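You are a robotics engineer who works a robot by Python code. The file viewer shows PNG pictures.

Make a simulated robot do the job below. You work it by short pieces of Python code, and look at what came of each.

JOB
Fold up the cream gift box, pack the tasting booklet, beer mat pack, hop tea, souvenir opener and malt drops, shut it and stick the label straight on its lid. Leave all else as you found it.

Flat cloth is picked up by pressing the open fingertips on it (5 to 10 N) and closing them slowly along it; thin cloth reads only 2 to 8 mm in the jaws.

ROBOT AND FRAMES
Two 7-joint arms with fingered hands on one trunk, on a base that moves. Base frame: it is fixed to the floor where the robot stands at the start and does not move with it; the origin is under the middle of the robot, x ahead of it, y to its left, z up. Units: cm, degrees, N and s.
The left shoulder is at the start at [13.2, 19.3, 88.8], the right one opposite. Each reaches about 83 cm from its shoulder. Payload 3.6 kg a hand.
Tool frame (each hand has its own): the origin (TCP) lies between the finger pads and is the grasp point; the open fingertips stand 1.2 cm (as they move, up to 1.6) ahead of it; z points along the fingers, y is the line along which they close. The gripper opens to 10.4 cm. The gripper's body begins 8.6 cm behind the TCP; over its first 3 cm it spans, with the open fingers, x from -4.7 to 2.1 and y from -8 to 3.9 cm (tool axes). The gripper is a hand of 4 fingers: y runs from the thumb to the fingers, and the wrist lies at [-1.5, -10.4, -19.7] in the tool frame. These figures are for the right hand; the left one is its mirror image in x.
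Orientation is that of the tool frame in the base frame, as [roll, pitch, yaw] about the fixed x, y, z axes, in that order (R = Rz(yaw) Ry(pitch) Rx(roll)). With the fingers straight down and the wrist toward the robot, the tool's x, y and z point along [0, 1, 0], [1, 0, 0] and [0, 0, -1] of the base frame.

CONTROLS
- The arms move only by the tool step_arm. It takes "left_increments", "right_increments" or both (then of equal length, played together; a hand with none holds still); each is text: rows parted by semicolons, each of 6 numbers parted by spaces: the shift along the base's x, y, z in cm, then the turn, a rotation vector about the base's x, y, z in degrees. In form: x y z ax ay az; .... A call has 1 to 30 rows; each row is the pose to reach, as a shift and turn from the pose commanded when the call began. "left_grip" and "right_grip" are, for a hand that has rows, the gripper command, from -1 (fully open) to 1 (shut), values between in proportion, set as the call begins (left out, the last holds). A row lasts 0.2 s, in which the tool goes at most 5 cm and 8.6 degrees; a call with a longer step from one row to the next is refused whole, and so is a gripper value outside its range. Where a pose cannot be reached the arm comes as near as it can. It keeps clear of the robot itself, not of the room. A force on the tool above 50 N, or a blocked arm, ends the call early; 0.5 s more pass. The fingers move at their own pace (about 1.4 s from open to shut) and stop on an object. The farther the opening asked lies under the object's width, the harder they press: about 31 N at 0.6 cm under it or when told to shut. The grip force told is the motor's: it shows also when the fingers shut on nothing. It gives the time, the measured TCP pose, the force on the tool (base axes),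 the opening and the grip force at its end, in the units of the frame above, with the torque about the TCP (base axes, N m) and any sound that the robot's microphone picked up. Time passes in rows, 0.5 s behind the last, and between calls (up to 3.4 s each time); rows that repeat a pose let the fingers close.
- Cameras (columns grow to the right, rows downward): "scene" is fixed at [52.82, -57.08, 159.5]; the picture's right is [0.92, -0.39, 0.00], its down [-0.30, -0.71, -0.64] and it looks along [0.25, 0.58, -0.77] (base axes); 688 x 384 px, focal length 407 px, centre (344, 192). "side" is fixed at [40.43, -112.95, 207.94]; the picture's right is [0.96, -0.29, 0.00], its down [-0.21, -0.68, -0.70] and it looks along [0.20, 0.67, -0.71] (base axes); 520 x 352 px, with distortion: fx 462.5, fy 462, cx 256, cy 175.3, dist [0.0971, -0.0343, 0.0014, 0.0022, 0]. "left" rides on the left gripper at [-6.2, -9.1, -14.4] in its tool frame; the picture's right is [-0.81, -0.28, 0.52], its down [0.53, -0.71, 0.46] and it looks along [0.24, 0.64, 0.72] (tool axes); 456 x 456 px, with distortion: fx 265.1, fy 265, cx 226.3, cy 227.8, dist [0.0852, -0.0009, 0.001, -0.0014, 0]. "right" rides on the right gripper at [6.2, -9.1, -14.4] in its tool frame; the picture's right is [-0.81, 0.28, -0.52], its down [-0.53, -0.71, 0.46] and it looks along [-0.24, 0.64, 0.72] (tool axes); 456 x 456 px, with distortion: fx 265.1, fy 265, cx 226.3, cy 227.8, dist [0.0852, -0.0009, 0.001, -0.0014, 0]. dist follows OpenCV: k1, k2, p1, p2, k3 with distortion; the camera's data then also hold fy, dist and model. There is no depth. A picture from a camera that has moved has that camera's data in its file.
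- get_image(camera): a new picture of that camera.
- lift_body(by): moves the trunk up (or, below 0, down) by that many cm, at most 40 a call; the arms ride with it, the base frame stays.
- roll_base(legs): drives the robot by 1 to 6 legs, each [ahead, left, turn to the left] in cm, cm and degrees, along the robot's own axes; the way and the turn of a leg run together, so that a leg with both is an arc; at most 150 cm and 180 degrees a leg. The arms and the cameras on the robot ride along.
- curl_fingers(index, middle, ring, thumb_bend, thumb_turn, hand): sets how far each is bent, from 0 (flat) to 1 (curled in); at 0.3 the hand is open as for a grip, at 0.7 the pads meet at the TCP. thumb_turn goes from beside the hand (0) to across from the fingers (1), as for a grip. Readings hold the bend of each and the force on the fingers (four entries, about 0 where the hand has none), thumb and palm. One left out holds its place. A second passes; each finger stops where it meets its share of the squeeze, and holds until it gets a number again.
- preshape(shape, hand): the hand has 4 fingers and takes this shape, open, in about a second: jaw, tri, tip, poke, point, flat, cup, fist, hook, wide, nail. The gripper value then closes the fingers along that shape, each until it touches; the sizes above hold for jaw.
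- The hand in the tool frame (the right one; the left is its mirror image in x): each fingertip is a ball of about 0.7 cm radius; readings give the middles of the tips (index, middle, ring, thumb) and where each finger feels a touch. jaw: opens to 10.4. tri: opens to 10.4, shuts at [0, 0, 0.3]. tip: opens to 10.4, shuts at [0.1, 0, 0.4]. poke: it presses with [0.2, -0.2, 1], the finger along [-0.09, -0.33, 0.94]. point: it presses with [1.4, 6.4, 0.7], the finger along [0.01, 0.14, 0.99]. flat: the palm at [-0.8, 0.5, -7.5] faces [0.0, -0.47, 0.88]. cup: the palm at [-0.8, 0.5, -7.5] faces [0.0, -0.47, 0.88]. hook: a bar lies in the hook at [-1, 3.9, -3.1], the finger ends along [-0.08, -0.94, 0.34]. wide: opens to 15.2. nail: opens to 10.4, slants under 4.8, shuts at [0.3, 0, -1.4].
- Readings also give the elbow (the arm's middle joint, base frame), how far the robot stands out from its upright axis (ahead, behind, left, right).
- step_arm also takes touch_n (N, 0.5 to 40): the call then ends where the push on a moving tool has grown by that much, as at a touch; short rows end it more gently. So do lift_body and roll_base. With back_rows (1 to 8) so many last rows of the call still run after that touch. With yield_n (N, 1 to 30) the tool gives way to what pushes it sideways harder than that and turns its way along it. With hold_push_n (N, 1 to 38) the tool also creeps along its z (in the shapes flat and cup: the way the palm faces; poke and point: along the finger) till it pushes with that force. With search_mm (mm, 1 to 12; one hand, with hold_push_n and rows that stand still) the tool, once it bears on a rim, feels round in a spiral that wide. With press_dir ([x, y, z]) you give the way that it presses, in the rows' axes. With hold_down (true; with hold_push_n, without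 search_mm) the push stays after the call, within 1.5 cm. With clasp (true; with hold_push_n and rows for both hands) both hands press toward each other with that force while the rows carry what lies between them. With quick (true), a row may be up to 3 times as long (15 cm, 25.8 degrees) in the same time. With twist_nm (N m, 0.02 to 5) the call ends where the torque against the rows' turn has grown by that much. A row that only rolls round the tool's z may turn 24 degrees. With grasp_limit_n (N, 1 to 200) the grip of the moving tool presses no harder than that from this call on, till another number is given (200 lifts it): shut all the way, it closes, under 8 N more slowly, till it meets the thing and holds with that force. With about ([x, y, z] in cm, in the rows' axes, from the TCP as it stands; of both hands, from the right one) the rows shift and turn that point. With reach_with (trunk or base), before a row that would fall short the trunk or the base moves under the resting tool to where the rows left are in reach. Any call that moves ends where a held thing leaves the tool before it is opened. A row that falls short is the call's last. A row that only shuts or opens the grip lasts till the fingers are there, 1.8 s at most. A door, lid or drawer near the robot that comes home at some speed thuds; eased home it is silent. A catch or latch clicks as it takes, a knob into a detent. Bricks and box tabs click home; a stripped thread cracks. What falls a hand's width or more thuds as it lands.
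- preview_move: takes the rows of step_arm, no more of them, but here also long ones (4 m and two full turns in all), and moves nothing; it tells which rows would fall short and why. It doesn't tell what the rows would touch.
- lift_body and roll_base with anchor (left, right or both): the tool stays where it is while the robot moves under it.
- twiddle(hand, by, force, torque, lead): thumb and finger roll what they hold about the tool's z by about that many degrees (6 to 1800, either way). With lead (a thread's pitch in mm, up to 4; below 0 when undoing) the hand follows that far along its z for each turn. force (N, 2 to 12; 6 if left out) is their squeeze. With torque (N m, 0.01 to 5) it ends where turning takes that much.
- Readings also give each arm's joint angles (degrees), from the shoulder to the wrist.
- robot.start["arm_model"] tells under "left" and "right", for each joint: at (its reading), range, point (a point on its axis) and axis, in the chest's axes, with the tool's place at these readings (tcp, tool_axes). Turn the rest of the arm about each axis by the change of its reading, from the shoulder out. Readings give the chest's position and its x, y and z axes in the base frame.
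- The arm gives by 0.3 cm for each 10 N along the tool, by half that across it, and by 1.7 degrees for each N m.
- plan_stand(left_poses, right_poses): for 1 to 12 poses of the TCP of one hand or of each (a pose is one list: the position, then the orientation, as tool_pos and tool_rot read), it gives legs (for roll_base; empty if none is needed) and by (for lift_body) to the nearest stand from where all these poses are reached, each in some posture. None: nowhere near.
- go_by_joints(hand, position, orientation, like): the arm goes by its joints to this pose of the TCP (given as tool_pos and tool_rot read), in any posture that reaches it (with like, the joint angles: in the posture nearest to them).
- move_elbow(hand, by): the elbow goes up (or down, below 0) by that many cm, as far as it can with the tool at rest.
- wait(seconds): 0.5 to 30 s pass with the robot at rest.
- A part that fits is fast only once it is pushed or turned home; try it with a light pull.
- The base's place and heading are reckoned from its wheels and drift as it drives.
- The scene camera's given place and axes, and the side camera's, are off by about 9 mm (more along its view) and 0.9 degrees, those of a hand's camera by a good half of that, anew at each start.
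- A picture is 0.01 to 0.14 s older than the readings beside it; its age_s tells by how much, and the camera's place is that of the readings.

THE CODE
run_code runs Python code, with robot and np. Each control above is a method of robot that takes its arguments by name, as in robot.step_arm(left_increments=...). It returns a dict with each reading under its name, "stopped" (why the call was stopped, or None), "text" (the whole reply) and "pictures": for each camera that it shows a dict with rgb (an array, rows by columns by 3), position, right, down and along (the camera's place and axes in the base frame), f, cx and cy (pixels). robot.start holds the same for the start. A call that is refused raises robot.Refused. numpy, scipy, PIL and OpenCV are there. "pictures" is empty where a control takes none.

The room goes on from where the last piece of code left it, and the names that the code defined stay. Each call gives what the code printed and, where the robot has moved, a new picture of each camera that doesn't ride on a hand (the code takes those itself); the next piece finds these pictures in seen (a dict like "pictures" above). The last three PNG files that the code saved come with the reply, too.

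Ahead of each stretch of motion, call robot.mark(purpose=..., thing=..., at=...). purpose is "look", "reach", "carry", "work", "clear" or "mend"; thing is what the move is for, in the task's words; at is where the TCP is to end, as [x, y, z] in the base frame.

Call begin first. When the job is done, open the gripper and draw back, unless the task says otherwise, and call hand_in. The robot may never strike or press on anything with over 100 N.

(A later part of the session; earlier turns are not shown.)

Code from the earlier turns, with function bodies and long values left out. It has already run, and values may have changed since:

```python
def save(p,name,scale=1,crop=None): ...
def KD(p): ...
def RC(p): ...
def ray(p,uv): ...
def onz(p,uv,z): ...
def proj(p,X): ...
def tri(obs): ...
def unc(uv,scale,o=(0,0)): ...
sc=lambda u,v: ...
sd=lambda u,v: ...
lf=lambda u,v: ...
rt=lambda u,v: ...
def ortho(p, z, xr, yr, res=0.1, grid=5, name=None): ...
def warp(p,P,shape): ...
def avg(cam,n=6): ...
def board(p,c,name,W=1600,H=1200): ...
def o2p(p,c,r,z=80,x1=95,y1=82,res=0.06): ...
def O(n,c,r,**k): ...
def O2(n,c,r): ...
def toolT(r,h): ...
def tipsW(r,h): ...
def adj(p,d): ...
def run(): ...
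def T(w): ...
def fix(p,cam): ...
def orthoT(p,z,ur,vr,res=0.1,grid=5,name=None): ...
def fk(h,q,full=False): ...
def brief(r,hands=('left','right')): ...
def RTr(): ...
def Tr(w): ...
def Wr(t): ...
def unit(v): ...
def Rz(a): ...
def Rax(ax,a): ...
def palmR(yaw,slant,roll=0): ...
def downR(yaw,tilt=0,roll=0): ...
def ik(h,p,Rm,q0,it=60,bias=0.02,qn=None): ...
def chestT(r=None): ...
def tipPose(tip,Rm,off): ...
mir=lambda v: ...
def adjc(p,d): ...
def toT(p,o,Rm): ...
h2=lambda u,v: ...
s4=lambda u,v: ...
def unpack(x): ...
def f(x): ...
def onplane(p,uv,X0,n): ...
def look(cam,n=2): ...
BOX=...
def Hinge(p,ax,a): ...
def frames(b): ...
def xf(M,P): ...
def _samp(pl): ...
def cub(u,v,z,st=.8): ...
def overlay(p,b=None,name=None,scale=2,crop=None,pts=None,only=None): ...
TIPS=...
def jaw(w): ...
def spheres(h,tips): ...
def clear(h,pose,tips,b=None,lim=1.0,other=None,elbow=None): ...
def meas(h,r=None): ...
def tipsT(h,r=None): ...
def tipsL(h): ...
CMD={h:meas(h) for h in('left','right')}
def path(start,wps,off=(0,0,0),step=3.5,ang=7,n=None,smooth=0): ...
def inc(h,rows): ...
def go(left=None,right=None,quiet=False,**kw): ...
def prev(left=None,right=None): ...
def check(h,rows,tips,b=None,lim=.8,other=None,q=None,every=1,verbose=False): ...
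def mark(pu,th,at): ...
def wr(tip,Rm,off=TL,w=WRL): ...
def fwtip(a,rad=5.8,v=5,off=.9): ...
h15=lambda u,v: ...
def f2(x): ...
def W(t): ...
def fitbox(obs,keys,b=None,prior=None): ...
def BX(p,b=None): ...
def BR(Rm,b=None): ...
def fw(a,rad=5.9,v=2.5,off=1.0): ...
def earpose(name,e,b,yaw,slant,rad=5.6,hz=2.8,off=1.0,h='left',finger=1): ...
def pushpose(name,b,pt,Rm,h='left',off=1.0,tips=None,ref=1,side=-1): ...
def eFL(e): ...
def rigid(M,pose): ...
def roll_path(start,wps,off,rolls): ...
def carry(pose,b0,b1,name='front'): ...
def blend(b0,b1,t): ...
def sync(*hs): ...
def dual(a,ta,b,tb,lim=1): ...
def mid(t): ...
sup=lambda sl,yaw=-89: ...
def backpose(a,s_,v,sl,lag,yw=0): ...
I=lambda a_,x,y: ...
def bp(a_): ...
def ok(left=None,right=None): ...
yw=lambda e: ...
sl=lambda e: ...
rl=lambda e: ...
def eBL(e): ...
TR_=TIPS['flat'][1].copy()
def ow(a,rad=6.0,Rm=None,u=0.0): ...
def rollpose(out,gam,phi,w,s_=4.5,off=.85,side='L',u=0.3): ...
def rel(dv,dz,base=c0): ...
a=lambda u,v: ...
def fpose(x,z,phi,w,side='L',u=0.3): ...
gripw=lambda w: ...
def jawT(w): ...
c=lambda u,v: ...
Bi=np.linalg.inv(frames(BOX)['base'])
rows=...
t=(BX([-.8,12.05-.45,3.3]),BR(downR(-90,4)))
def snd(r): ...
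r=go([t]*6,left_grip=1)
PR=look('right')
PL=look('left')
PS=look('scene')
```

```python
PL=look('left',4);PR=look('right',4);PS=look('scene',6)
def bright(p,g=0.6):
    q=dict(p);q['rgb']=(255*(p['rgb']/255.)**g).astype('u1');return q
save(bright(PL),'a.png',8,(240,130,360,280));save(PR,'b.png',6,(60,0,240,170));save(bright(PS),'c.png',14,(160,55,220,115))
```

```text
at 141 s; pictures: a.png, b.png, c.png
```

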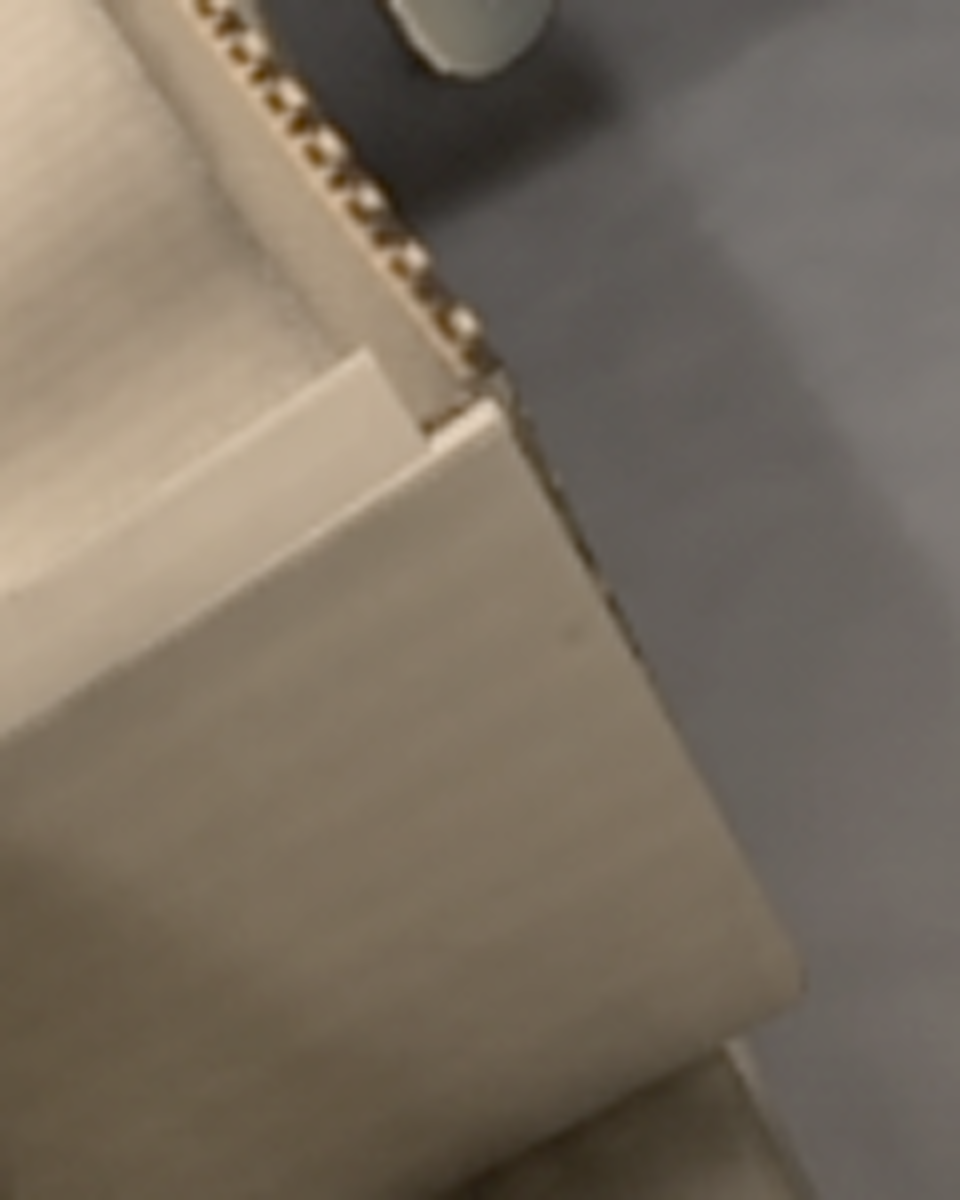

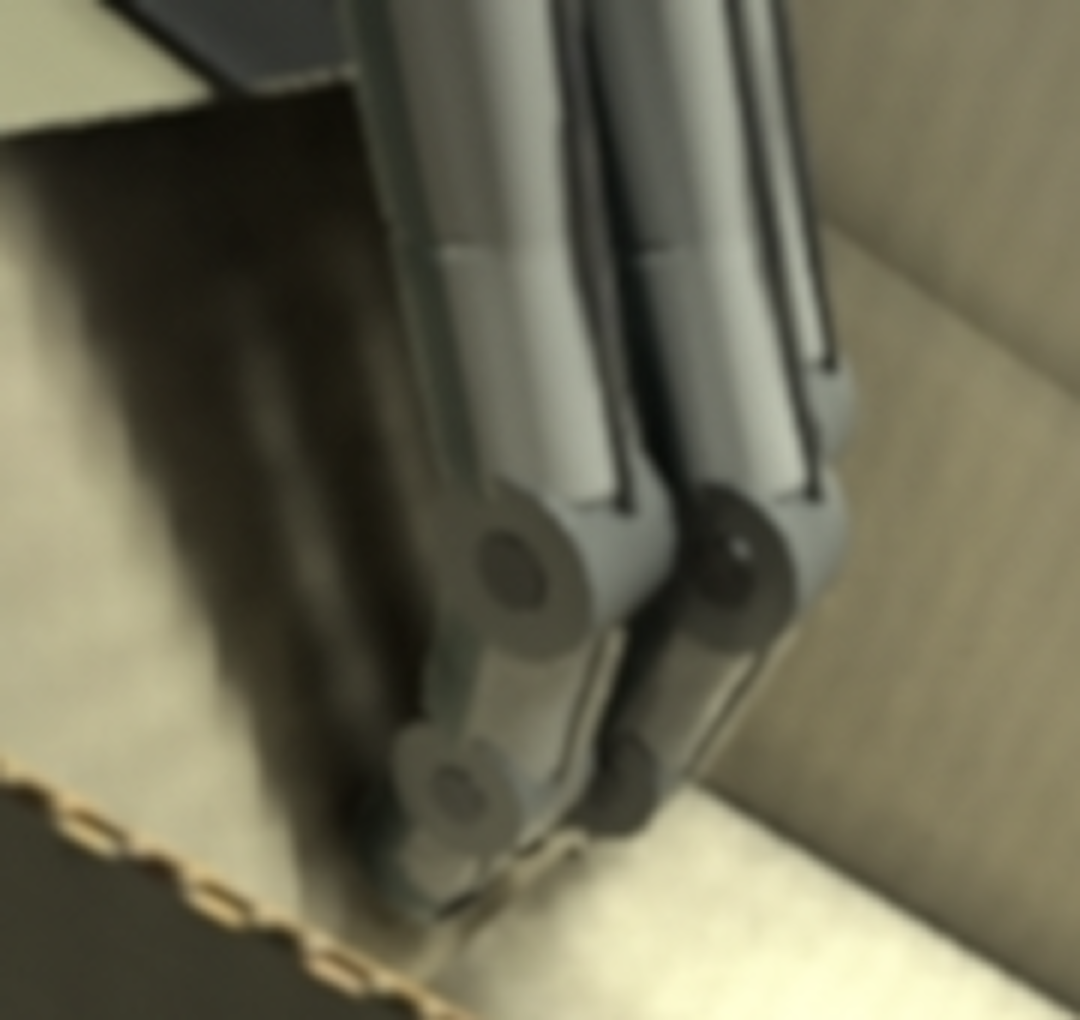

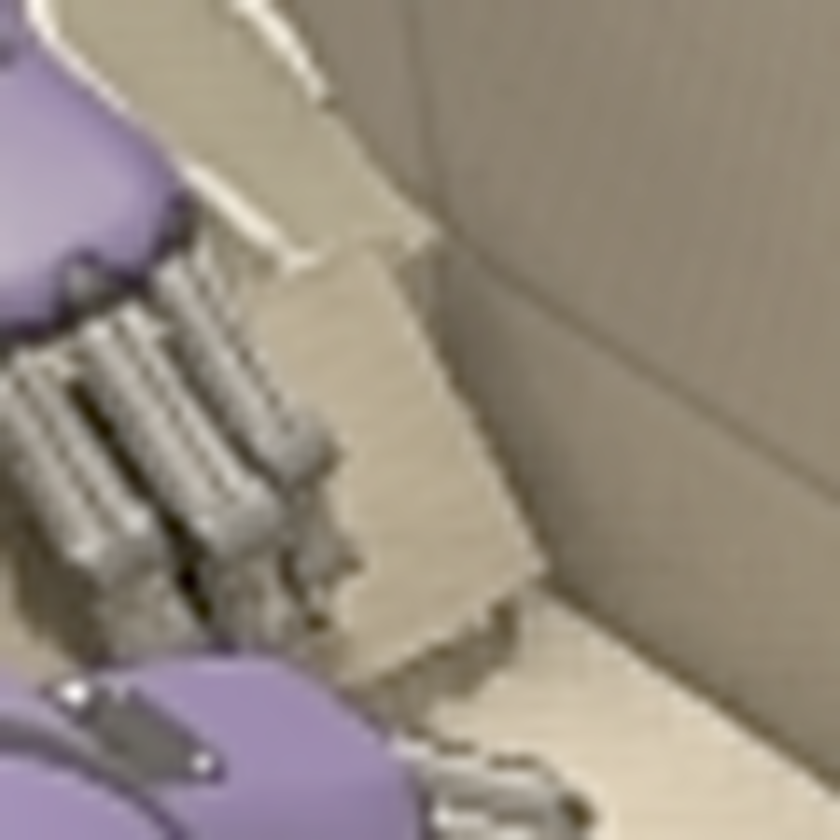

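```python
a=lambda u,v:unc((u,v),6,(60,0));c=lambda u,v:unc((u,v),8,(240,130));e=lambda u,v:unc((u,v),14,(160,55));g=lambda u,v:unc((u,v),6,(110,40))
LC=((15.8,-11),(15.8,11));BC=((8.0,-12),(8.0,12))
obs=[(PR,'back',LC,a(830,225)),(PR,'back',LC,a(1080,400)),(PR,'base',BC,a(700,785)),(PR,'base',BC,a(1080,1015)),(PR,'front',((-15.75,11),(-15.75,1)),a(215,900)),(PR,'s2L',((-7.75,20.55),(7.75,20.55)),a(20,132)),(PR,'s2L',((-7.75,20.55),(7.75,20.55)),a(340,78)),
(PS,'back',(15.7,11.7),e(440,235)),(PS,'back',LC,e(835,497)),(PS,'base',BC,e(835,792)),(PS,'base',BC,e(560,595)),(PS,'s2L',(7.75,20.55),e(368,245)),(PS,'s2L',(7.35,28.2),e(545,570)),(PS,'back',(15.7,-11.7),g(795,395)),(PS,'base',(4.23,-11.4),g(737,566)),
(PL,'outL',(-8.1,19.8),c(490,410)),(PL,'outL',(-8.1,12.05),c(795,975)),(PL,'front',(-15.7,11.8),c(490,372)),(PL,'s2L',(-7.75,20.55),c(368,350))]
b=fitbox(obs,['u','v','yaw','front','back','outL','s1L','s2L'],dict(BOX,outL=90,s1L=70,s2L=85,front=90,back=84))
overlay(PS,b,'a.png',6,(110,40,270,160));
```

```text
{'u': -3.6, 'v': -1.2, 'yaw': 6.3, 'front': 88.9, 'back': 87.2, 'outL': 88.3, 's1L': 52.7, 's2L': 111.2} res [ 1.8  1.3  2.7  1.4 -0.6 -0.3  0.6  0.   0.4 -0.9  0.9  1.1  2.3 -1.2  0.  -0.  -1.8  0.8  0.4  0.6 -0.   0.7  0.6 -0.7  0.6 -0.   0.4 -0.8]
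at 141 s; pictures: a.png
```

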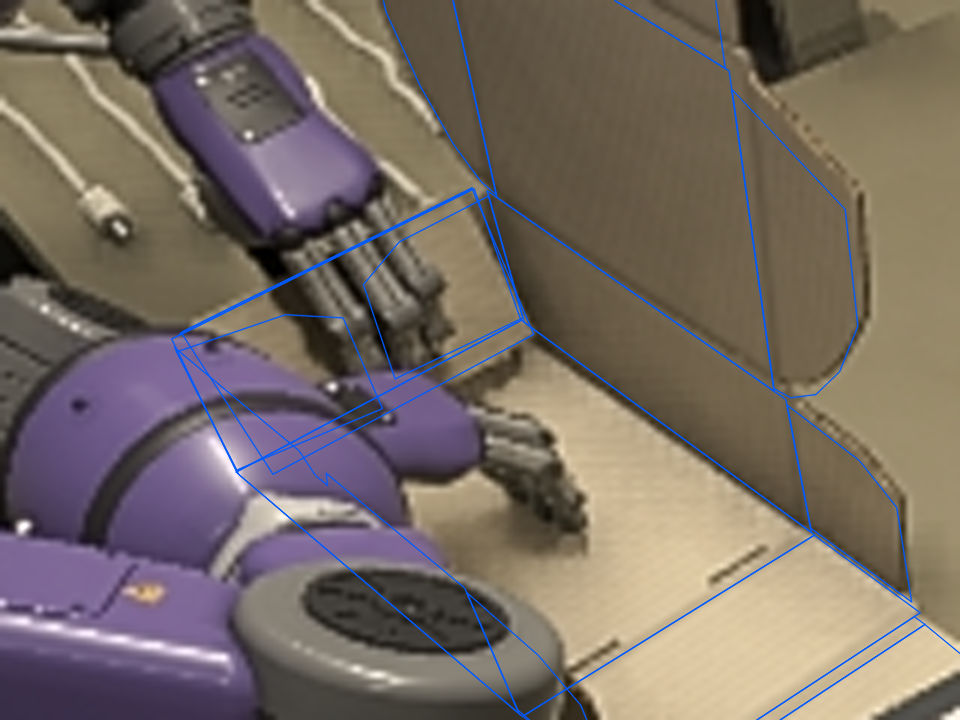

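```python
BOX.update(b,earFL=90,earBL=90,lid=-8);Bi=np.linalg.inv(frames(BOX)['base'])
h2_=xf(Bi@frames(BOX)['s2L'],[-5.8,20.55,-.15])[0];print(h2_)
CMD['right']=meas('right');p,Rm=CMD['right'];CMD['right']=(p-[0,0,1.1],Rm)
Rr=BR(downR(12,14));o=TIPS['open'][1]
def rp(u,v,z): return (BX([u,v,z])-Rr@o,Rr)
rows=path(CMD['right'],[(p+[-.6,0,3],Rm),(p+[-1.5,1,8],Rm),rp(-5.9,6,11.5),rp(-5.9,11.55,10.8),rp(-5.9,11.55,9.6)],step=2.8,smooth=1)
check('right',rows,TIPS['open'],lim=.5,other=(meas('left'),tipsL('left')))
if ok(right=rows):
    mark('reach','cream gift box: spine of the left wall',rows[-1][0])
    r=go(right=rows);print(xf(Bi,tipsT('right')))
    PL=look('left');PR=look('right');overlay(bright(PL),BOX,'a.png',4,(180,90,380,290),only=['outL','s1L','front'],pts=tipsT('right'));overlay(PR,BOX,'b.png',3,(100,100,356,356),only=['outL','s1L','front']);
```

```text
[-5.8  11.55  8.26]
    4 [-13.3   0.6   9.7] {} IK 0.9 [ 104.   29.  -92.  144.   28. -100.   95.]
    5 [-15.    2.6  10.1] {} IK 1.3 [ 100.   21.  -91.  144.   23. -108.   92.]
    6 [-16.    4.8  10.2] {} IK 0.7 [  98.   16.  -93.  144.   19. -112.   92.]
    7 [-16.5   7.1   9.7] {'other': ('mid', 'palm', 1.9)}  
    8 [-16.7   8.9   8.6] {'other': ('ring', 'palm', 1.9)}  [  96.    9.  -96.  139.   15. -113.   94.]
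right hand would fall short: row 5, 6, 7 (row 5: joint 4 at its end (1 is at the shoulder); short by 1.7 cm and 3.0 degrees; another posture of the arm reaches the last pose; with reach_with the robot looks for a place from which the rows are in reach)
right fingertips at the last pose, as now bent (base frame): [[36.0, 51.0, 89.7], [37.1, 49.7, 89.6], [38.1, 48.3, 90.0], [26.9, 43.8, 87.5]]
at 142 s; pictures: scene, side
```

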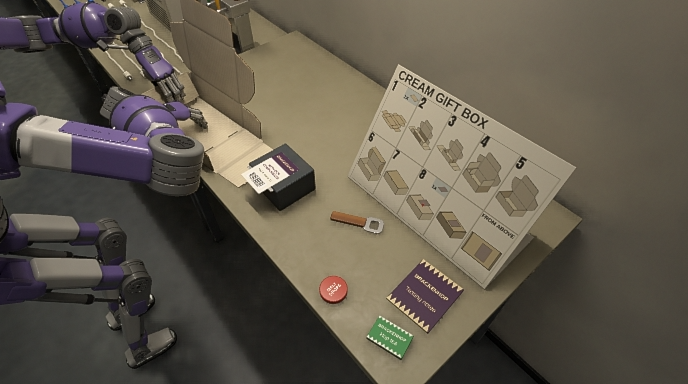

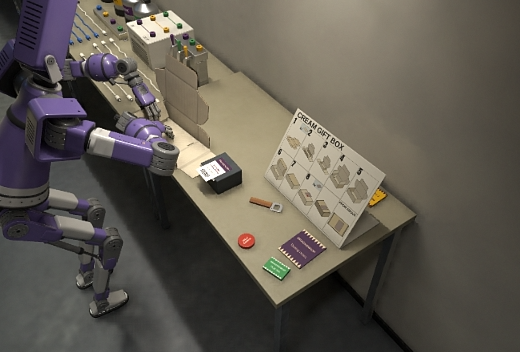

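```python
Rr=BR(downR(14,4,6))
rows=path(CMD['right'],[(p+[-.3,0,3],Rm),(p+[-.5,2,8],Rm),rp(-5.2,7,11),rp(-5.8,11.55,10.6),rp(-5.8,11.55,9.6)],step=2.8,smooth=1)
check('right',rows,TIPS['open'],lim=.5,other=(meas('left'),tipsL('left')))
if ok(right=rows):
    mark('reach','cream gift box: spine of the left wall',rows[-1][0])
    r=go(right=rows);print(xf(Bi,tipsT('right')))
    PL=look('left');PR=look('right');overlay(bright(PL),BOX,'a.png',4,(180,90,380,290),only=['outL','s1L','front'],pts=tipsT('right'));overlay(PR,BOX,'b.png',3,(100,100,356,356),only=['outL','s1L','front']);
```

```text
0 [-9.2 -3.2  2.4] {'front': ('thP', 0.4)}  
    5 [-13.9   2.8  10.5] {'other': ('idx', 'idxP', 1.4)}  
    6 [-15.3   4.7  10.9] {'other': ('idx', 'palm', 1.6)}  
    7 [-16.2   6.8  10.6] {'other': ('mid', 'palm', 1.3)}  
    8 [-16.6   8.6   9.7] {'other': ('mid', 'palm', 1.4)}  [107.  15. -93. 138.  35. -98. 100.]
   right err [-0.26 -0.11 -0.02] 2.3
t=144.4 stopped=None
 L T=[-5.75 10.4   3.38] F=[0.87 1.4  2.2 ] w=3.38 g=25.4 q=[ 70.  49. -46. 112.  85. -68. -36.] ff=[9.7, 4.3, 2.7, 0.0, 19.3, 0.1]
 R T=[-16.87   8.52   9.68] F=[ 0.07 -0.76  0.3 ] w=10.22 g=0.0 q=[108.  15. -93. 138.  39. -97. 101.] ff=[0.1, 0.0, 0.0, 0.0, 0.0, 0.1]
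 left_touch: [[-0.6, 2.92, 0.61], [1.13, 2.87, 0.6], [2.76, 2.83, 0.19], [0.05, -0.59, 0.2]]
 right joints allow a turn about the tool's z of: [70.0, -70.0]
[[ -6.57  13.08   9.6 ]
 [ -6.15  11.46   9.29]
 [ -5.58   9.73   9.45]
 [-17.79   9.76   9.24]]
at 144 s; pictures: scene, side, a.png, b.png
```

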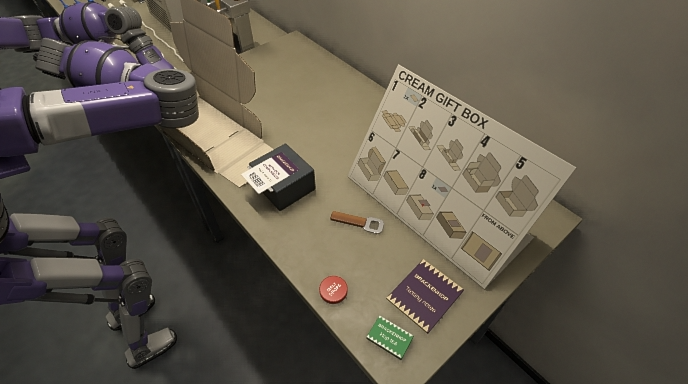

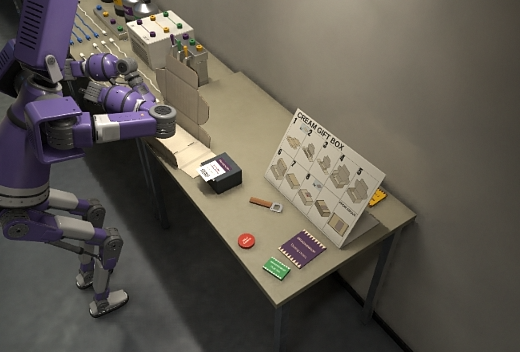

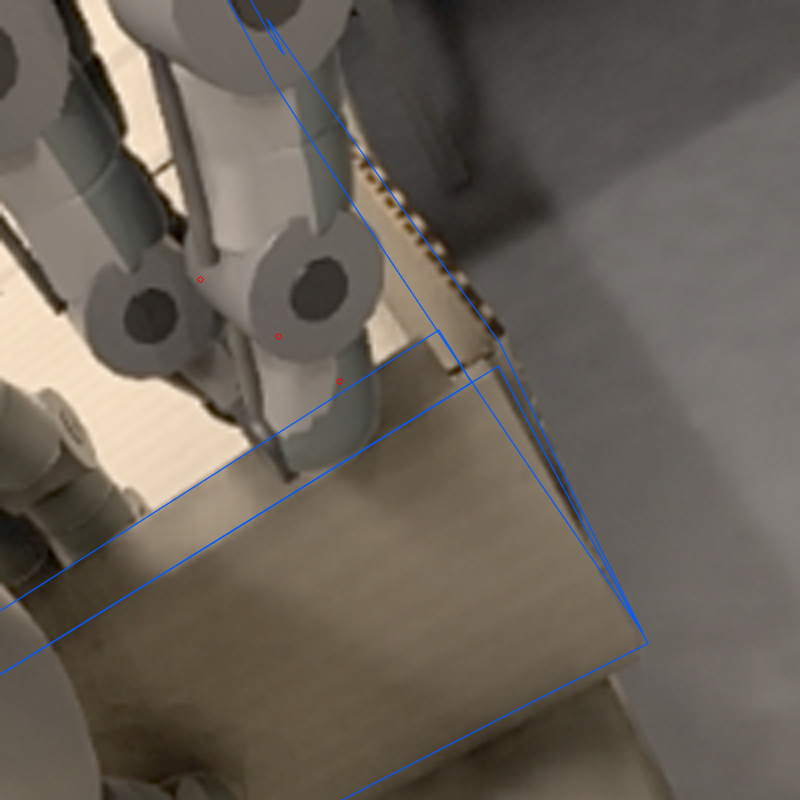

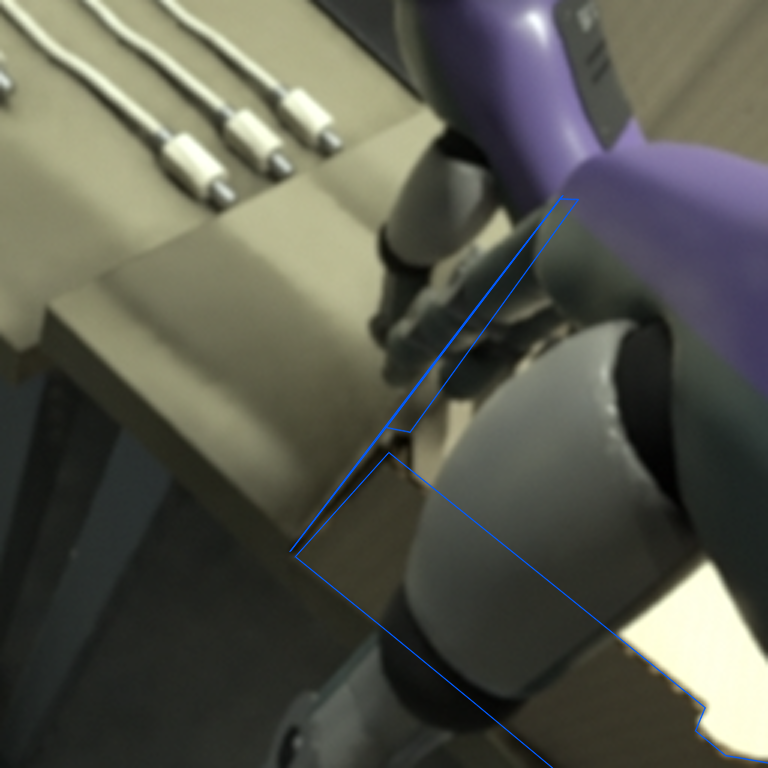

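```python
sync('right');mark('work','cream gift box: press the left spine flat',CMD['right'][0]-[0,0,1])
r=go([CMD['left']]*2,left_grip=1,grasp_limit_n=6,quiet=True)
p,Rm=CMD['right'];t=(p+BR(np.eye(3))@[0.2,.25,0],Rm)
r=go(right=[t]*9,hold_push_n=20,hold_down=True,press_dir=[0,0,-1]);print(xf(Bi,tipsT('right')),xf(Bi,tipsT('left')));snd(r)
PL=look('left');PR=look('right');overlay(bright(PL),BOX,'a.png',4,(180,90,380,290),only=['outL','s1L','front']);
```

```text
left err [ 0.13 -0.02  0.11] 0.5
   right err [ 0.1  -0.01 -0.59] 2.8
t=147.3 stopped=None
 L T=[-5.73 10.25  3.38] F=[1.9  0.03 2.4 ] w=3.62 g=6.0 q=[ 70.  49. -46. 112.  85. -67. -36.] ff=[2.5, 0.9, 1.3, 0.1, 3.4, 0.1]
 R T=[-16.6    8.78   9.09] F=[-5.12 -2.57 20.1 ] w=10.25 g=0.0 q=[107.  14. -95. 138.  34. -97. 102.] ff=[0.0, 20.3, 0.0, 0.0, 0.1, 0.1]
 left_mean force: [1.7, 0.51, 2.41]
 left_touch: [[-0.54, 2.93, 0.63], [1.06, 2.89, 0.72], [2.81, 2.73, 0.31], [0.04, -0.79, 0.28]]
 right_mean force: [-3.16, -4.09, 16.98]
 right_still pressing with: 20
 right_touch: [None, [-1.03, 6.18, 1.15], None, None]
 right joints allow a turn about the tool's z of: [70.0, -70.0]
[[ -6.26  13.29   9.29]
 [ -5.84  11.67   8.99]
 [ -5.28   9.93   9.15]
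 [-17.47  10.02   8.36]] [[-1.22  8.17  3.26]
 [ 0.49  8.14  3.27]
 [ 2.1   8.46  3.59]
 [-0.86 12.82  2.94]]
[]
at 147 s; pictures: scene, side, a.png
```

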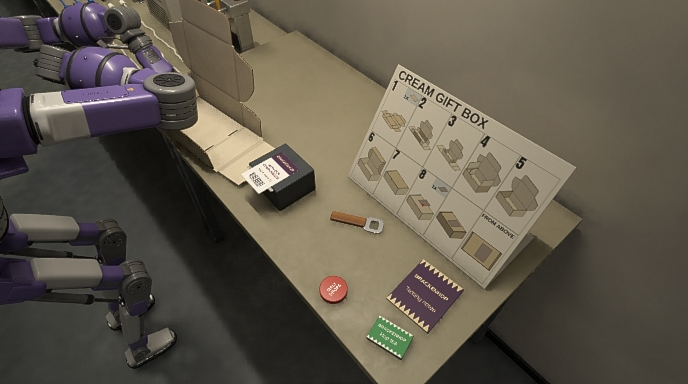

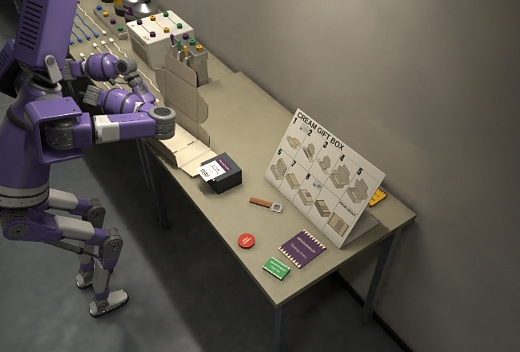

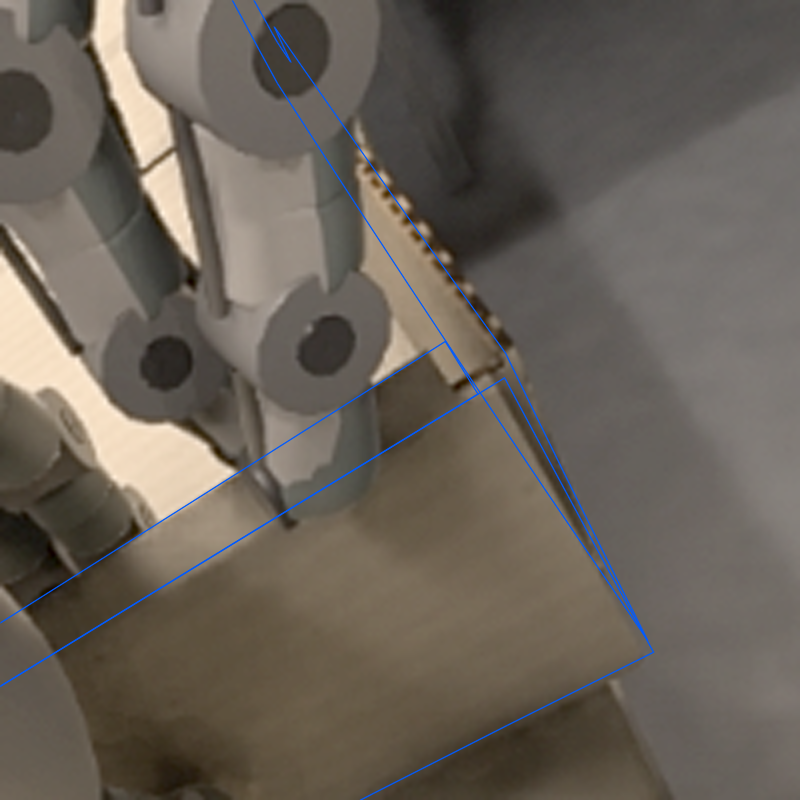

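```python
BOX.update(back=85)
CMD['right']=(meas('right')[0]-[0,0,1.2],meas('right')[1]);p,Rm=meas('right')
Rw=BR(palmR(97,36,45))
def wallpush(a_,v=-9.8,s_=6.0): return pushpose('back',dict(BOX,back=a_),(8.13+s_,v),Rw,h='right',ref=0)
mid1=(BX([-2,-20,15]),BR(palmR(55,40,20)))
rows1=path(CMD['right'],[(p+[0,-.3,2.5],Rm),(p+[3,-7,3.5],BR(downR(22,4,6))),(p+[9,-18,3],BR(downR(35,2,10))),mid1],step=4,ang=8,smooth=1)
q=check('right',rows1,TIPS['open'],lim=.8,other=(meas('left'),tipsL('left')));print(clear('right',mid1,TIPS['flat'],lim=3))
w0=wallpush(72)
rows2=path(mid1,[(BX([9,-23,9.5]),BR(palmR(80,38,38))),(BX([12.5,-18,7.5]),BR(palmR(92,36,45))),(w0[0]+w0[1]@TR_,Rw)],off=TR_,step=3,ang=8,smooth=1)+[wallpush(a_) for a_ in(80,86,91,93)]
q=check('right',rows2[:-4],TIPS['flat'],q=q,lim=.6);check('right',rows2[-1:],TIPS['flat'],dict(BOX,back=91),q=q,lim=.6);print(len(rows1),len(rows2))
tL=fpose(4.3,1.1,-4,4.3);print(xf(Bi,tL[0]+np.array([mir(t_) for t_ in jawT(4.3)])@tL[1].T),clear('left',tL,jawT(4.3),dict(BOX,s1L=60,s2L=95),lim=.6))
```

```text
0 [-16.2   7.7  10.8] {'other': ('ring', 'palm', 1.4)}  
    1 [-15.1   5.2  12.1] {'other': ('mid', 'palm', 1.2)}  
    2 [-13.6   1.9  12.4] {'other': ('idx', 'palm', 1.8)}  
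    9 [ -3.4 -21.3  15. ] {}  [118.  70. -87. 106. 112. -60. -13.]
{'flapR': ('ring', 2.4)}
    6 [  5.1 -26.5   6.9] {} IK 1.2 [ 110.   30.  -88.   23.  129. -102.  -65.]
    7 [  5.4 -24.1   5.8] {} IK 1.2 [ 108.   27.  -87.   23.  128. -101.  -64.]
    8 [  5.5 -21.6   4.6] {'flapR': ('th', 0.2)} IK 1.1 [107.  24. -86.  23. 127. -99. -64.]
    9 [  5.5 -19.2   3.5] {'flapR': ('th', -0.7)} IK 1.1 [106.  22. -86.  23. 127. -98. -64.]
    0 [  3.4 -19.4   4.1] {'back': ('idx', 0.1), 'lid': ('idx', 0.4), 'flapR': ('idxP', 0.1), 'earBR': ('idx', 0.2)}  [106.  26. -86.  31. 127. -96. -61.]
10 14
[[-1.42  7.77  1.16]
 [ 0.3   7.75  1.1 ]
 [ 1.94  7.64  1.49]
 [-0.8  13.48  1.64]] {'base': ('mid', 0.4), 'earFL': ('thP', -0.1), 'outL': ('thP', -0.7), 's1L': ('thP', -0.7), 's2L': ('idx', -0.2)}
at 147 s; pictures: none, as the robot has not moved
```

```python
Rr=BR(downR(10,18));o=TIPS['open'][1]
rows=path(CMD['right'],[(p+[0,-.3,2.5],Rm),(p+[4,-6,11],BR(downR(12,6,4))),rp(5,0,32.5),rp(14,-2,33.5),rp(17,-2,31.5),rp(17,-2,28)],step=4,ang=8,smooth=1)
q=check('right',rows,TIPS['open'],lim=.8,other=(meas('left'),tipsL('left')));print(len(rows))
check('right',[rp(7,-2,28.3)],TIPS['open'],dict(BOX,back=91,lid=3),q=q,lim=2,other=(meas('left'),tipsL('left')))
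print(clear('left',meas('left'),tipsL('left'),dict(BOX,back=91,lid=4),lim=1.5))
PD=look('side',4);PS=look('scene',4);overlay(PD,BOX,'a.png',7,(130,35,230,150),only=['back','lid','tuck','flapR','earBR']);overlay(PS,BOX,'b.png',5,(150,0,290,150),only=['back','lid','tuck','flapR','earBR']);
```

```text
0 [-16.2   8.   11.4] {'other': ('ring', 'palm', 1.2)}  
    1 [-15.2   6.5  14.6] {'other': ('mid', 'palm', 1.6)}  
    11 [ 7.7 -1.9 26.6] {'tuck': ('idx', 0.5)}  [121.  34. -75. 112.  48. -77.  61.]
12
    0 [-2.3 -3.  26.9] {'tuck': ('ring', -0.6)}  [122.  40. -72. 133.  51. -88.  73.]
{'earFL': ('th', 0.3), 'earBL': ('th', 1.1), 'outL': ('th', -0.0), 's1L': ('thP', 0.2), 's2L': ('thP', 0.9)}
at 147 s; pictures: a.png, b.png
```

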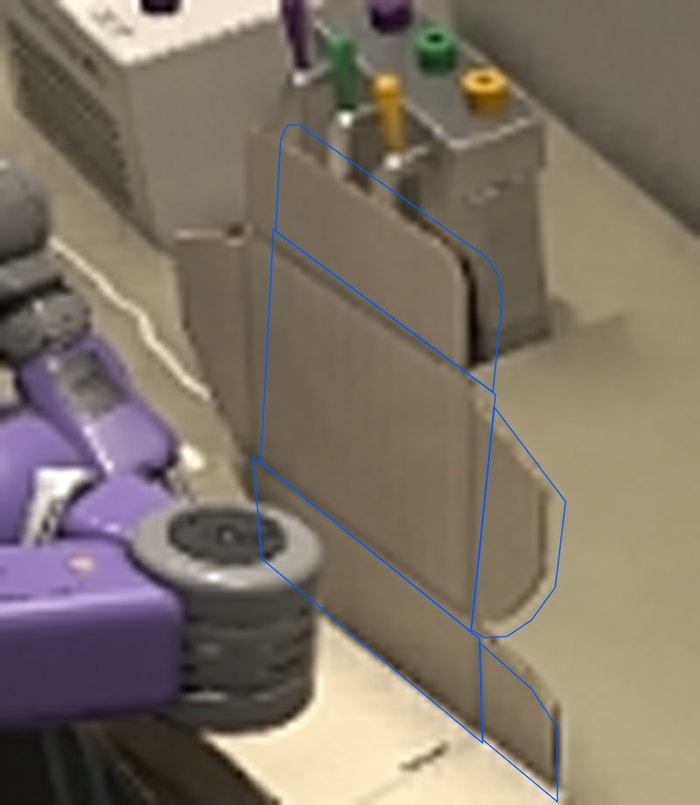

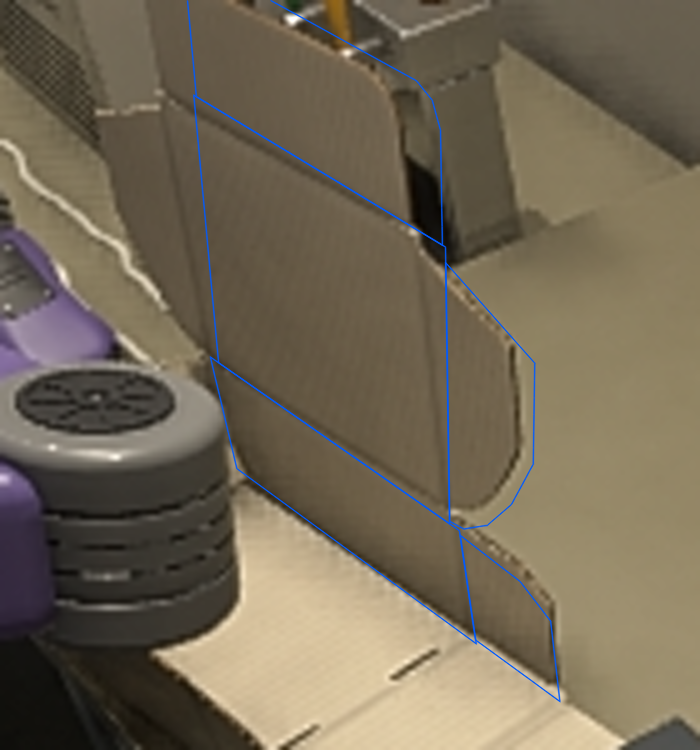

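```python
a=lambda u,v:unc((u,v),5,(150,0));c=lambda u,v:unc((u,v),7,(130,35))
obs=[(PS,'lid',(31.2,-10.9),a(414,235)),(PS,'lid',(31.2,10.9),a(160,97)),(PS,'lid',(15.85,-11),a(449,514)),(PS,'base',(8.0,-11.9),a(468,634)),(PS,'flapR',(28,-17.9),a(514,343)),(PS,'base',(4.23,-11.4),a(415,665)),(PS,'base',(8,11),a(247,478)),(PS,'back',(15.7,11.7),a(203,358)),
(PD,'lid',(31.2,-10.9),c(470,372)),(PD,'lid',(31.2,10.9),c(245,233)),(PD,'lid',(15.85,-11),c(472,622)),(PD,'base',(4.23,-11.4),c(425,757)),(PD,'flapR',(28,-17.9),c(546,485))]
b=fitbox(obs[:6]+obs[7:],['u','v','yaw','back','lid'])
```

```text
{'u': -3.7, 'v': -0.5, 'yaw': 8.2, 'back': 83.0, 'lid': -0.6} res [ 0.7  0.9 -0.4 -0.6 -0.2 -0.9  0.5 -0.1  0.4  2.1 -0.5 -0.3 -0.4 -1.1  0.2  2.1 -0.5 -0.8 -0.2 -0.5 -0.4  0.   0.5  1. ]
at 147 s; pictures: none, as the robot has not moved
```

```python
BOX.update(u=-3.6,v=-1.0,yaw=7.8,back=83,lid=-.6);Bi=np.linalg.inv(frames(BOX)['base'])
Rr=BR(downR(6,16))
rows=path(CMD['right'],[(p+[0,-.3,2.5],Rm),(p+[3,-6,11],BR(downR(12,6,4))),rp(4,0,32.3),rp(12,-1,33.2),rp(15.3,-1,31.5),rp(15,-1,28.2)],step=4,ang=8,smooth=1)
q=check('right',rows,TIPS['open'],lim=.6)
mark('reach','cream gift box: top edge of the lid',rows[-1][0])
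r=go(right=rows,quiet=True)
tL=(BX([-.8,12.05-1.6,3.0]),BR(downR(-90,4)))
r=go(path(CMD['left'],[tL],n=3),left_grip=gripw(4.6),quiet=True)
mark('work','cream gift box: draw the back wall upright',rp(6,-1,28.2)[0])
r=go(right=path(CMD['right'],[rp(6,-1,28.2)],step=1.3));print(xf(Bi,tipsT('left')))
PS=look('scene',3);PR=look('right');PL=look('left');overlay(PS,dict(BOX,back=91,lid=4),'a.png',5,(130,0,290,150),only=['back','lid','tuck','flapR','earBR']);save(PR,'b.png',1.5)
```

```text
10 [ 5.5 -0.3 27. ] {'tuck': ('idx', 0.5)}  [123.  31. -75. 113.  50. -83.  67.]
   right err [-0.07 -0.02  0.11] 3.0
   left err [0.18 0.01 0.18] 0.3
   right err [-0.05 -0.2   0.09] 3.0
t=153.9 stopped=None
 L T=[-5.64  9.25  3.2 ] F=[-0.6  -0.23  0.6 ] w=4.24 g=0.5 q=[ 70.  48. -49. 111.  84. -66. -36.] ff=[0.2, 0.7, 0.0, 0.0, 0.3, 0.0]
 R T=[-3.45 -1.69 27.05] F=[ 0.2  -0.38 -0.1 ] w=10.42 g=0.0 q=[123.  34. -71. 131.  55. -95.  76.] ff=[0.9, 0.1, 0.0, 0.1, 0.1, 0.1]
 left_touch: [None, [1.09, 2.86, 0.72], None, [0.0, -1.67, 0.42]]
 right_touch: [[0.72, 4.29, -2.17], None, None, None]
 right joints allow a turn about the tool's z of: [120.0, -230.0]
[[-1.22  7.01  3.06]
 [ 0.47  7.11  3.02]
 [ 2.12  6.97  3.42]
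 [-0.66 12.73  2.79]]
at 154 s; pictures: scene, side, a.png, b.png
```

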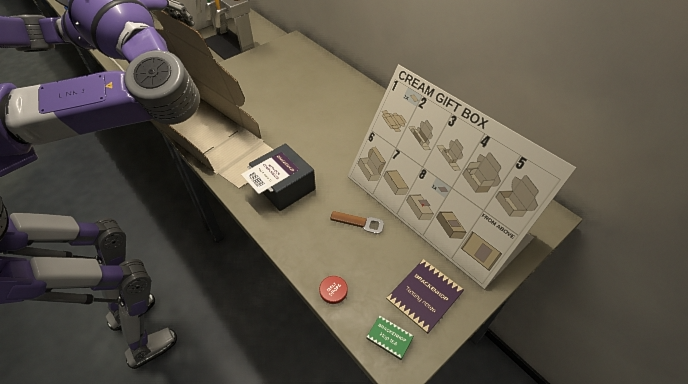

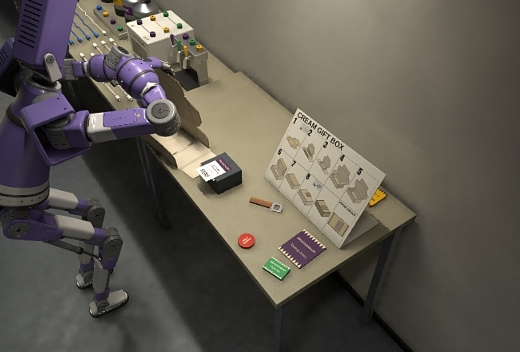

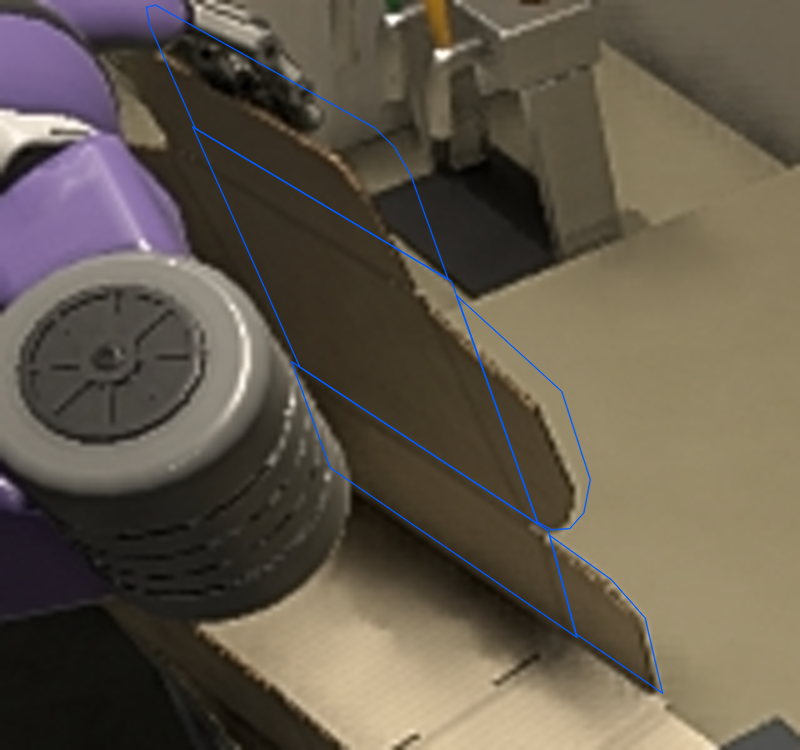

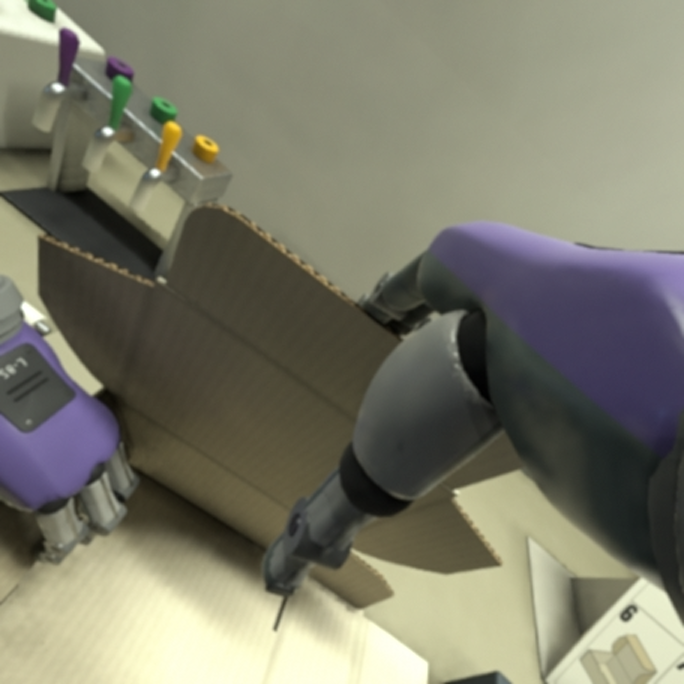

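```python
tL=(BX([-.8,12.05-.6,2.6]),BR(downR(-90,4)))
mark('work','cream gift box: press the left tabs home',tL[0])
r=go(path(CMD['left'],[tL],n=5)+[tL]*8,left_grip=1,grasp_limit_n=25);print(xf(Bi,tipsT('left')));snd(r)
PR=look('right');PL=look('left');save(PR,'a.png',4,(0,220,150,420));save(bright(PL),'b.png',4,(200,90,380,290))
```

```text
left err [-0.07  0.06  0.09] 0.3
t=156.7 stopped=None
 L T=[-6.02 10.29  2.69] F=[-0.09 -0.6  -0.6 ] w=1.78 g=25.3 q=[ 69.  49. -48. 111.  85. -66. -38.] ff=[10.2, 5.6, 2.0, 0.1, 17.6, 0.1]
 R T=[-3.46 -1.68 27.05] F=[-0.29  0.09  0.9 ] w=10.12 g=0.1 q=[123.  34. -71. 131.  56. -95.  76.] ff=[0.2, 0.0, 0.0, 0.0, 0.0, 0.0]
 left_mean force: [-0.11, -0.55, -0.48]
 left_touch: [[-0.59, 1.34, 0.31], [1.08, 1.47, 0.18], [2.62, 1.45, -0.1], [-0.14, 0.41, -0.01]]
 right_mean force: [0.21, 0.03, 0.15]
 left joints allow a turn about the tool's z of: [160.0, -110.0]
[[-1.42  9.77  2.51]
 [ 0.21  9.71  2.57]
 [ 1.83  9.52  2.89]
 [-0.94 11.64  2.66]]
[]
at 157 s; pictures: scene, side, a.png, b.png
```

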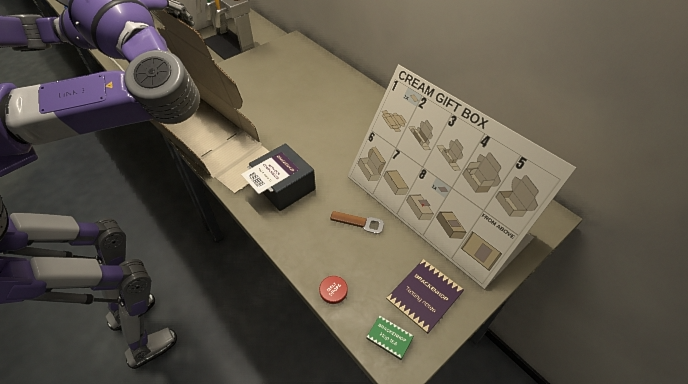

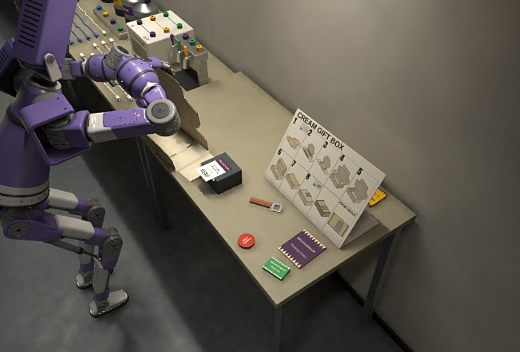

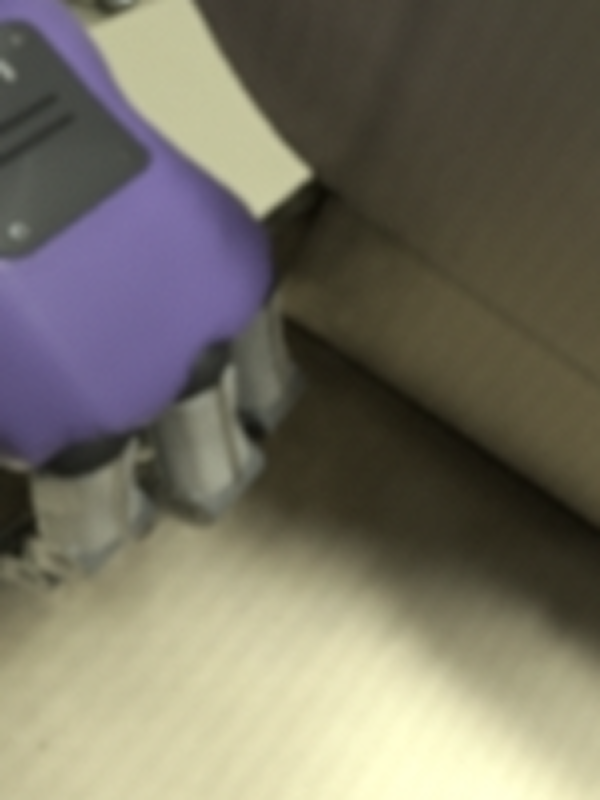

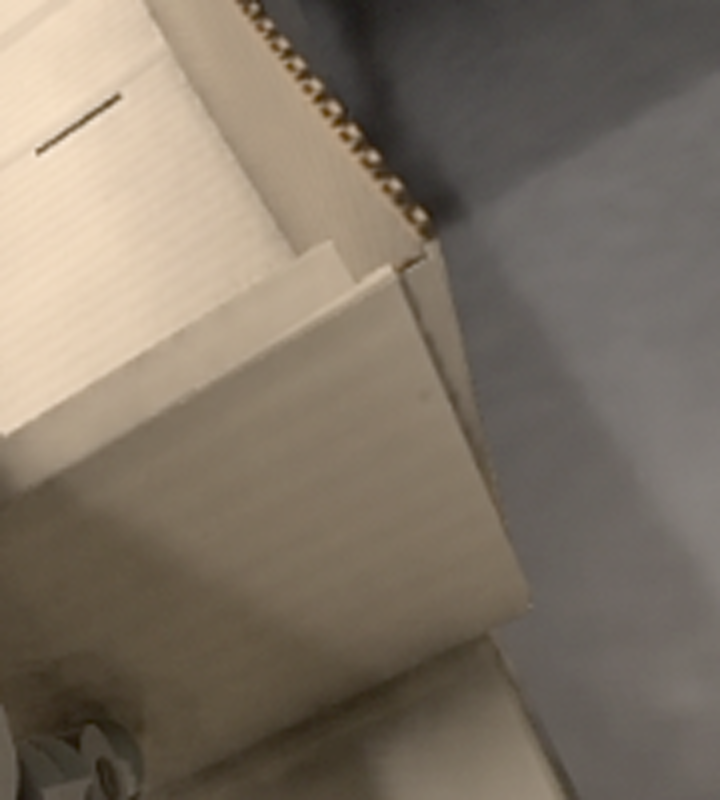

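```python
print(r['text'][:1500])
PL=look('left',4);PR=look('right',4);PS=look('scene',4);PD=look('side',4)
c=lambda u,v:unc((u,v),4,(200,90))
obs=[(PL,'outL',(-8.1,19.8),c(391,270)),(PL,'outL',(-8.1,12.05),c(530,600)),(PL,'front',(-15.7,11.8),c(432,240)),(PL,'s2L',(-7.6,20.55),c(331,241)),(PL,'base',(-4.23,-11.4),c(78,125)),(PL,'s2L',((-7.6,20.55),(7.6,20.55)),c(5,436)),(PL,'outL',((-8.1,19.8),(8.1,19.8)),c(40,487))]
b=fitbox(obs,['u','v','yaw','front','outL','s1L'],dict(BOX,outL=90,s1L=70,s2L=105,front=83,v=-2))
overlay(PR,dict(b,back=91,lid=10,s2L=100),'a.png',2)
save(PS,'b.png',5,(130,60,330,210))
```

```text
time_s: 156.7
left_tool_pos: [41.52, 52.04, 82.96]
left_tool_rot: [176.0, -0.3, 25.5]
left_force: [0.1, -0.6, -0.6]
left_mean force: [-0.11, -0.55, -0.48]
left_wrist_torque: [0.01, 0.04, -0.08]
left_gripper_width: 1.78
left_grasp_force: 25.3
left_shape: jaw
left_bend: [0.63, 0.62, 0.61, 0.77, 1.0]
left_finger forces: [10.2, 5.6, 2.0, 0.1, 17.6, 0.1]
left_fingertips: [[-0.56, 1.73, 0.3], [1.07, 1.79, 0.25], [2.69, 2.01, -0.05], [-0.08, -0.13, 0.02]]
left_touch: [[-0.59, 1.34, 0.31], [1.08, 1.47, 0.18], [2.62, 1.45, -0.1], [-0.14, 0.41, -0.01]]
left_joint angles: [69.0, 49.2, -48.0, 111.0, 84.8, -65.8, -37.7]
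left_elbow: [11.86, 75.58, 98.5]
right_tool_pos: [47.58, 41.4, 107.32]
right_tool_rot: [167.0, 0.2, 121.6]
right_force: [-0.3, 0.0, 0.9]
right_mean force: [0.21, 0.03, 0.15]
right_wrist_torque: [0.0, 0.01, 0.03]
right_gripper_width: 10.12
right_grasp_force: 0.1
right_shape: jaw
right_bend: [0.32, 0.3, 0.3, 0.3, 0.97]
right_finger forces: [0.2, 0.0, 0.0, 0.0, 0.0, 0.0]
right_fingertips: [[0.66, 5.76, 0.23], [-1.08, 5.83, 0.44], [-2.87, 5.99, 0.09], [-0.02, -5.88, 0.27]]
right_joint angles: [122.9, 34.1, -71.3, 130.8, 55.6, -94.8, 76.1]
right_elbow: [45.81, 6.37, 116.8]
left joints allow a turn about the tool's z of: [160.0, -110.0]
trunk travel left (down, up): [-37.7, 15.9]
robot x, y, heading: [2.09, 28.76, 17.3]
stands out: [54.4, 26.5, 49.2, 41.3]
chest position: [7.66, 30.68, 115.39]
chest axes: [[0.8273, 0.2576, -0.4992], [-0.2972, 0.9548, 0.0], [0.4766, 0.1484, 0.866
{'u': -4.2, 'v': -2.3, 'yaw': 5.5, 'front': 85.4, 'outL': 90.3, 's1L': 26.7} res [-1.5 -0.4  4.6 -4.8  0.   0.1 -3.4 -0.2  2.8  0.2 -2.8 -1.1]
at 157 s; pictures: a.png, b.png
```

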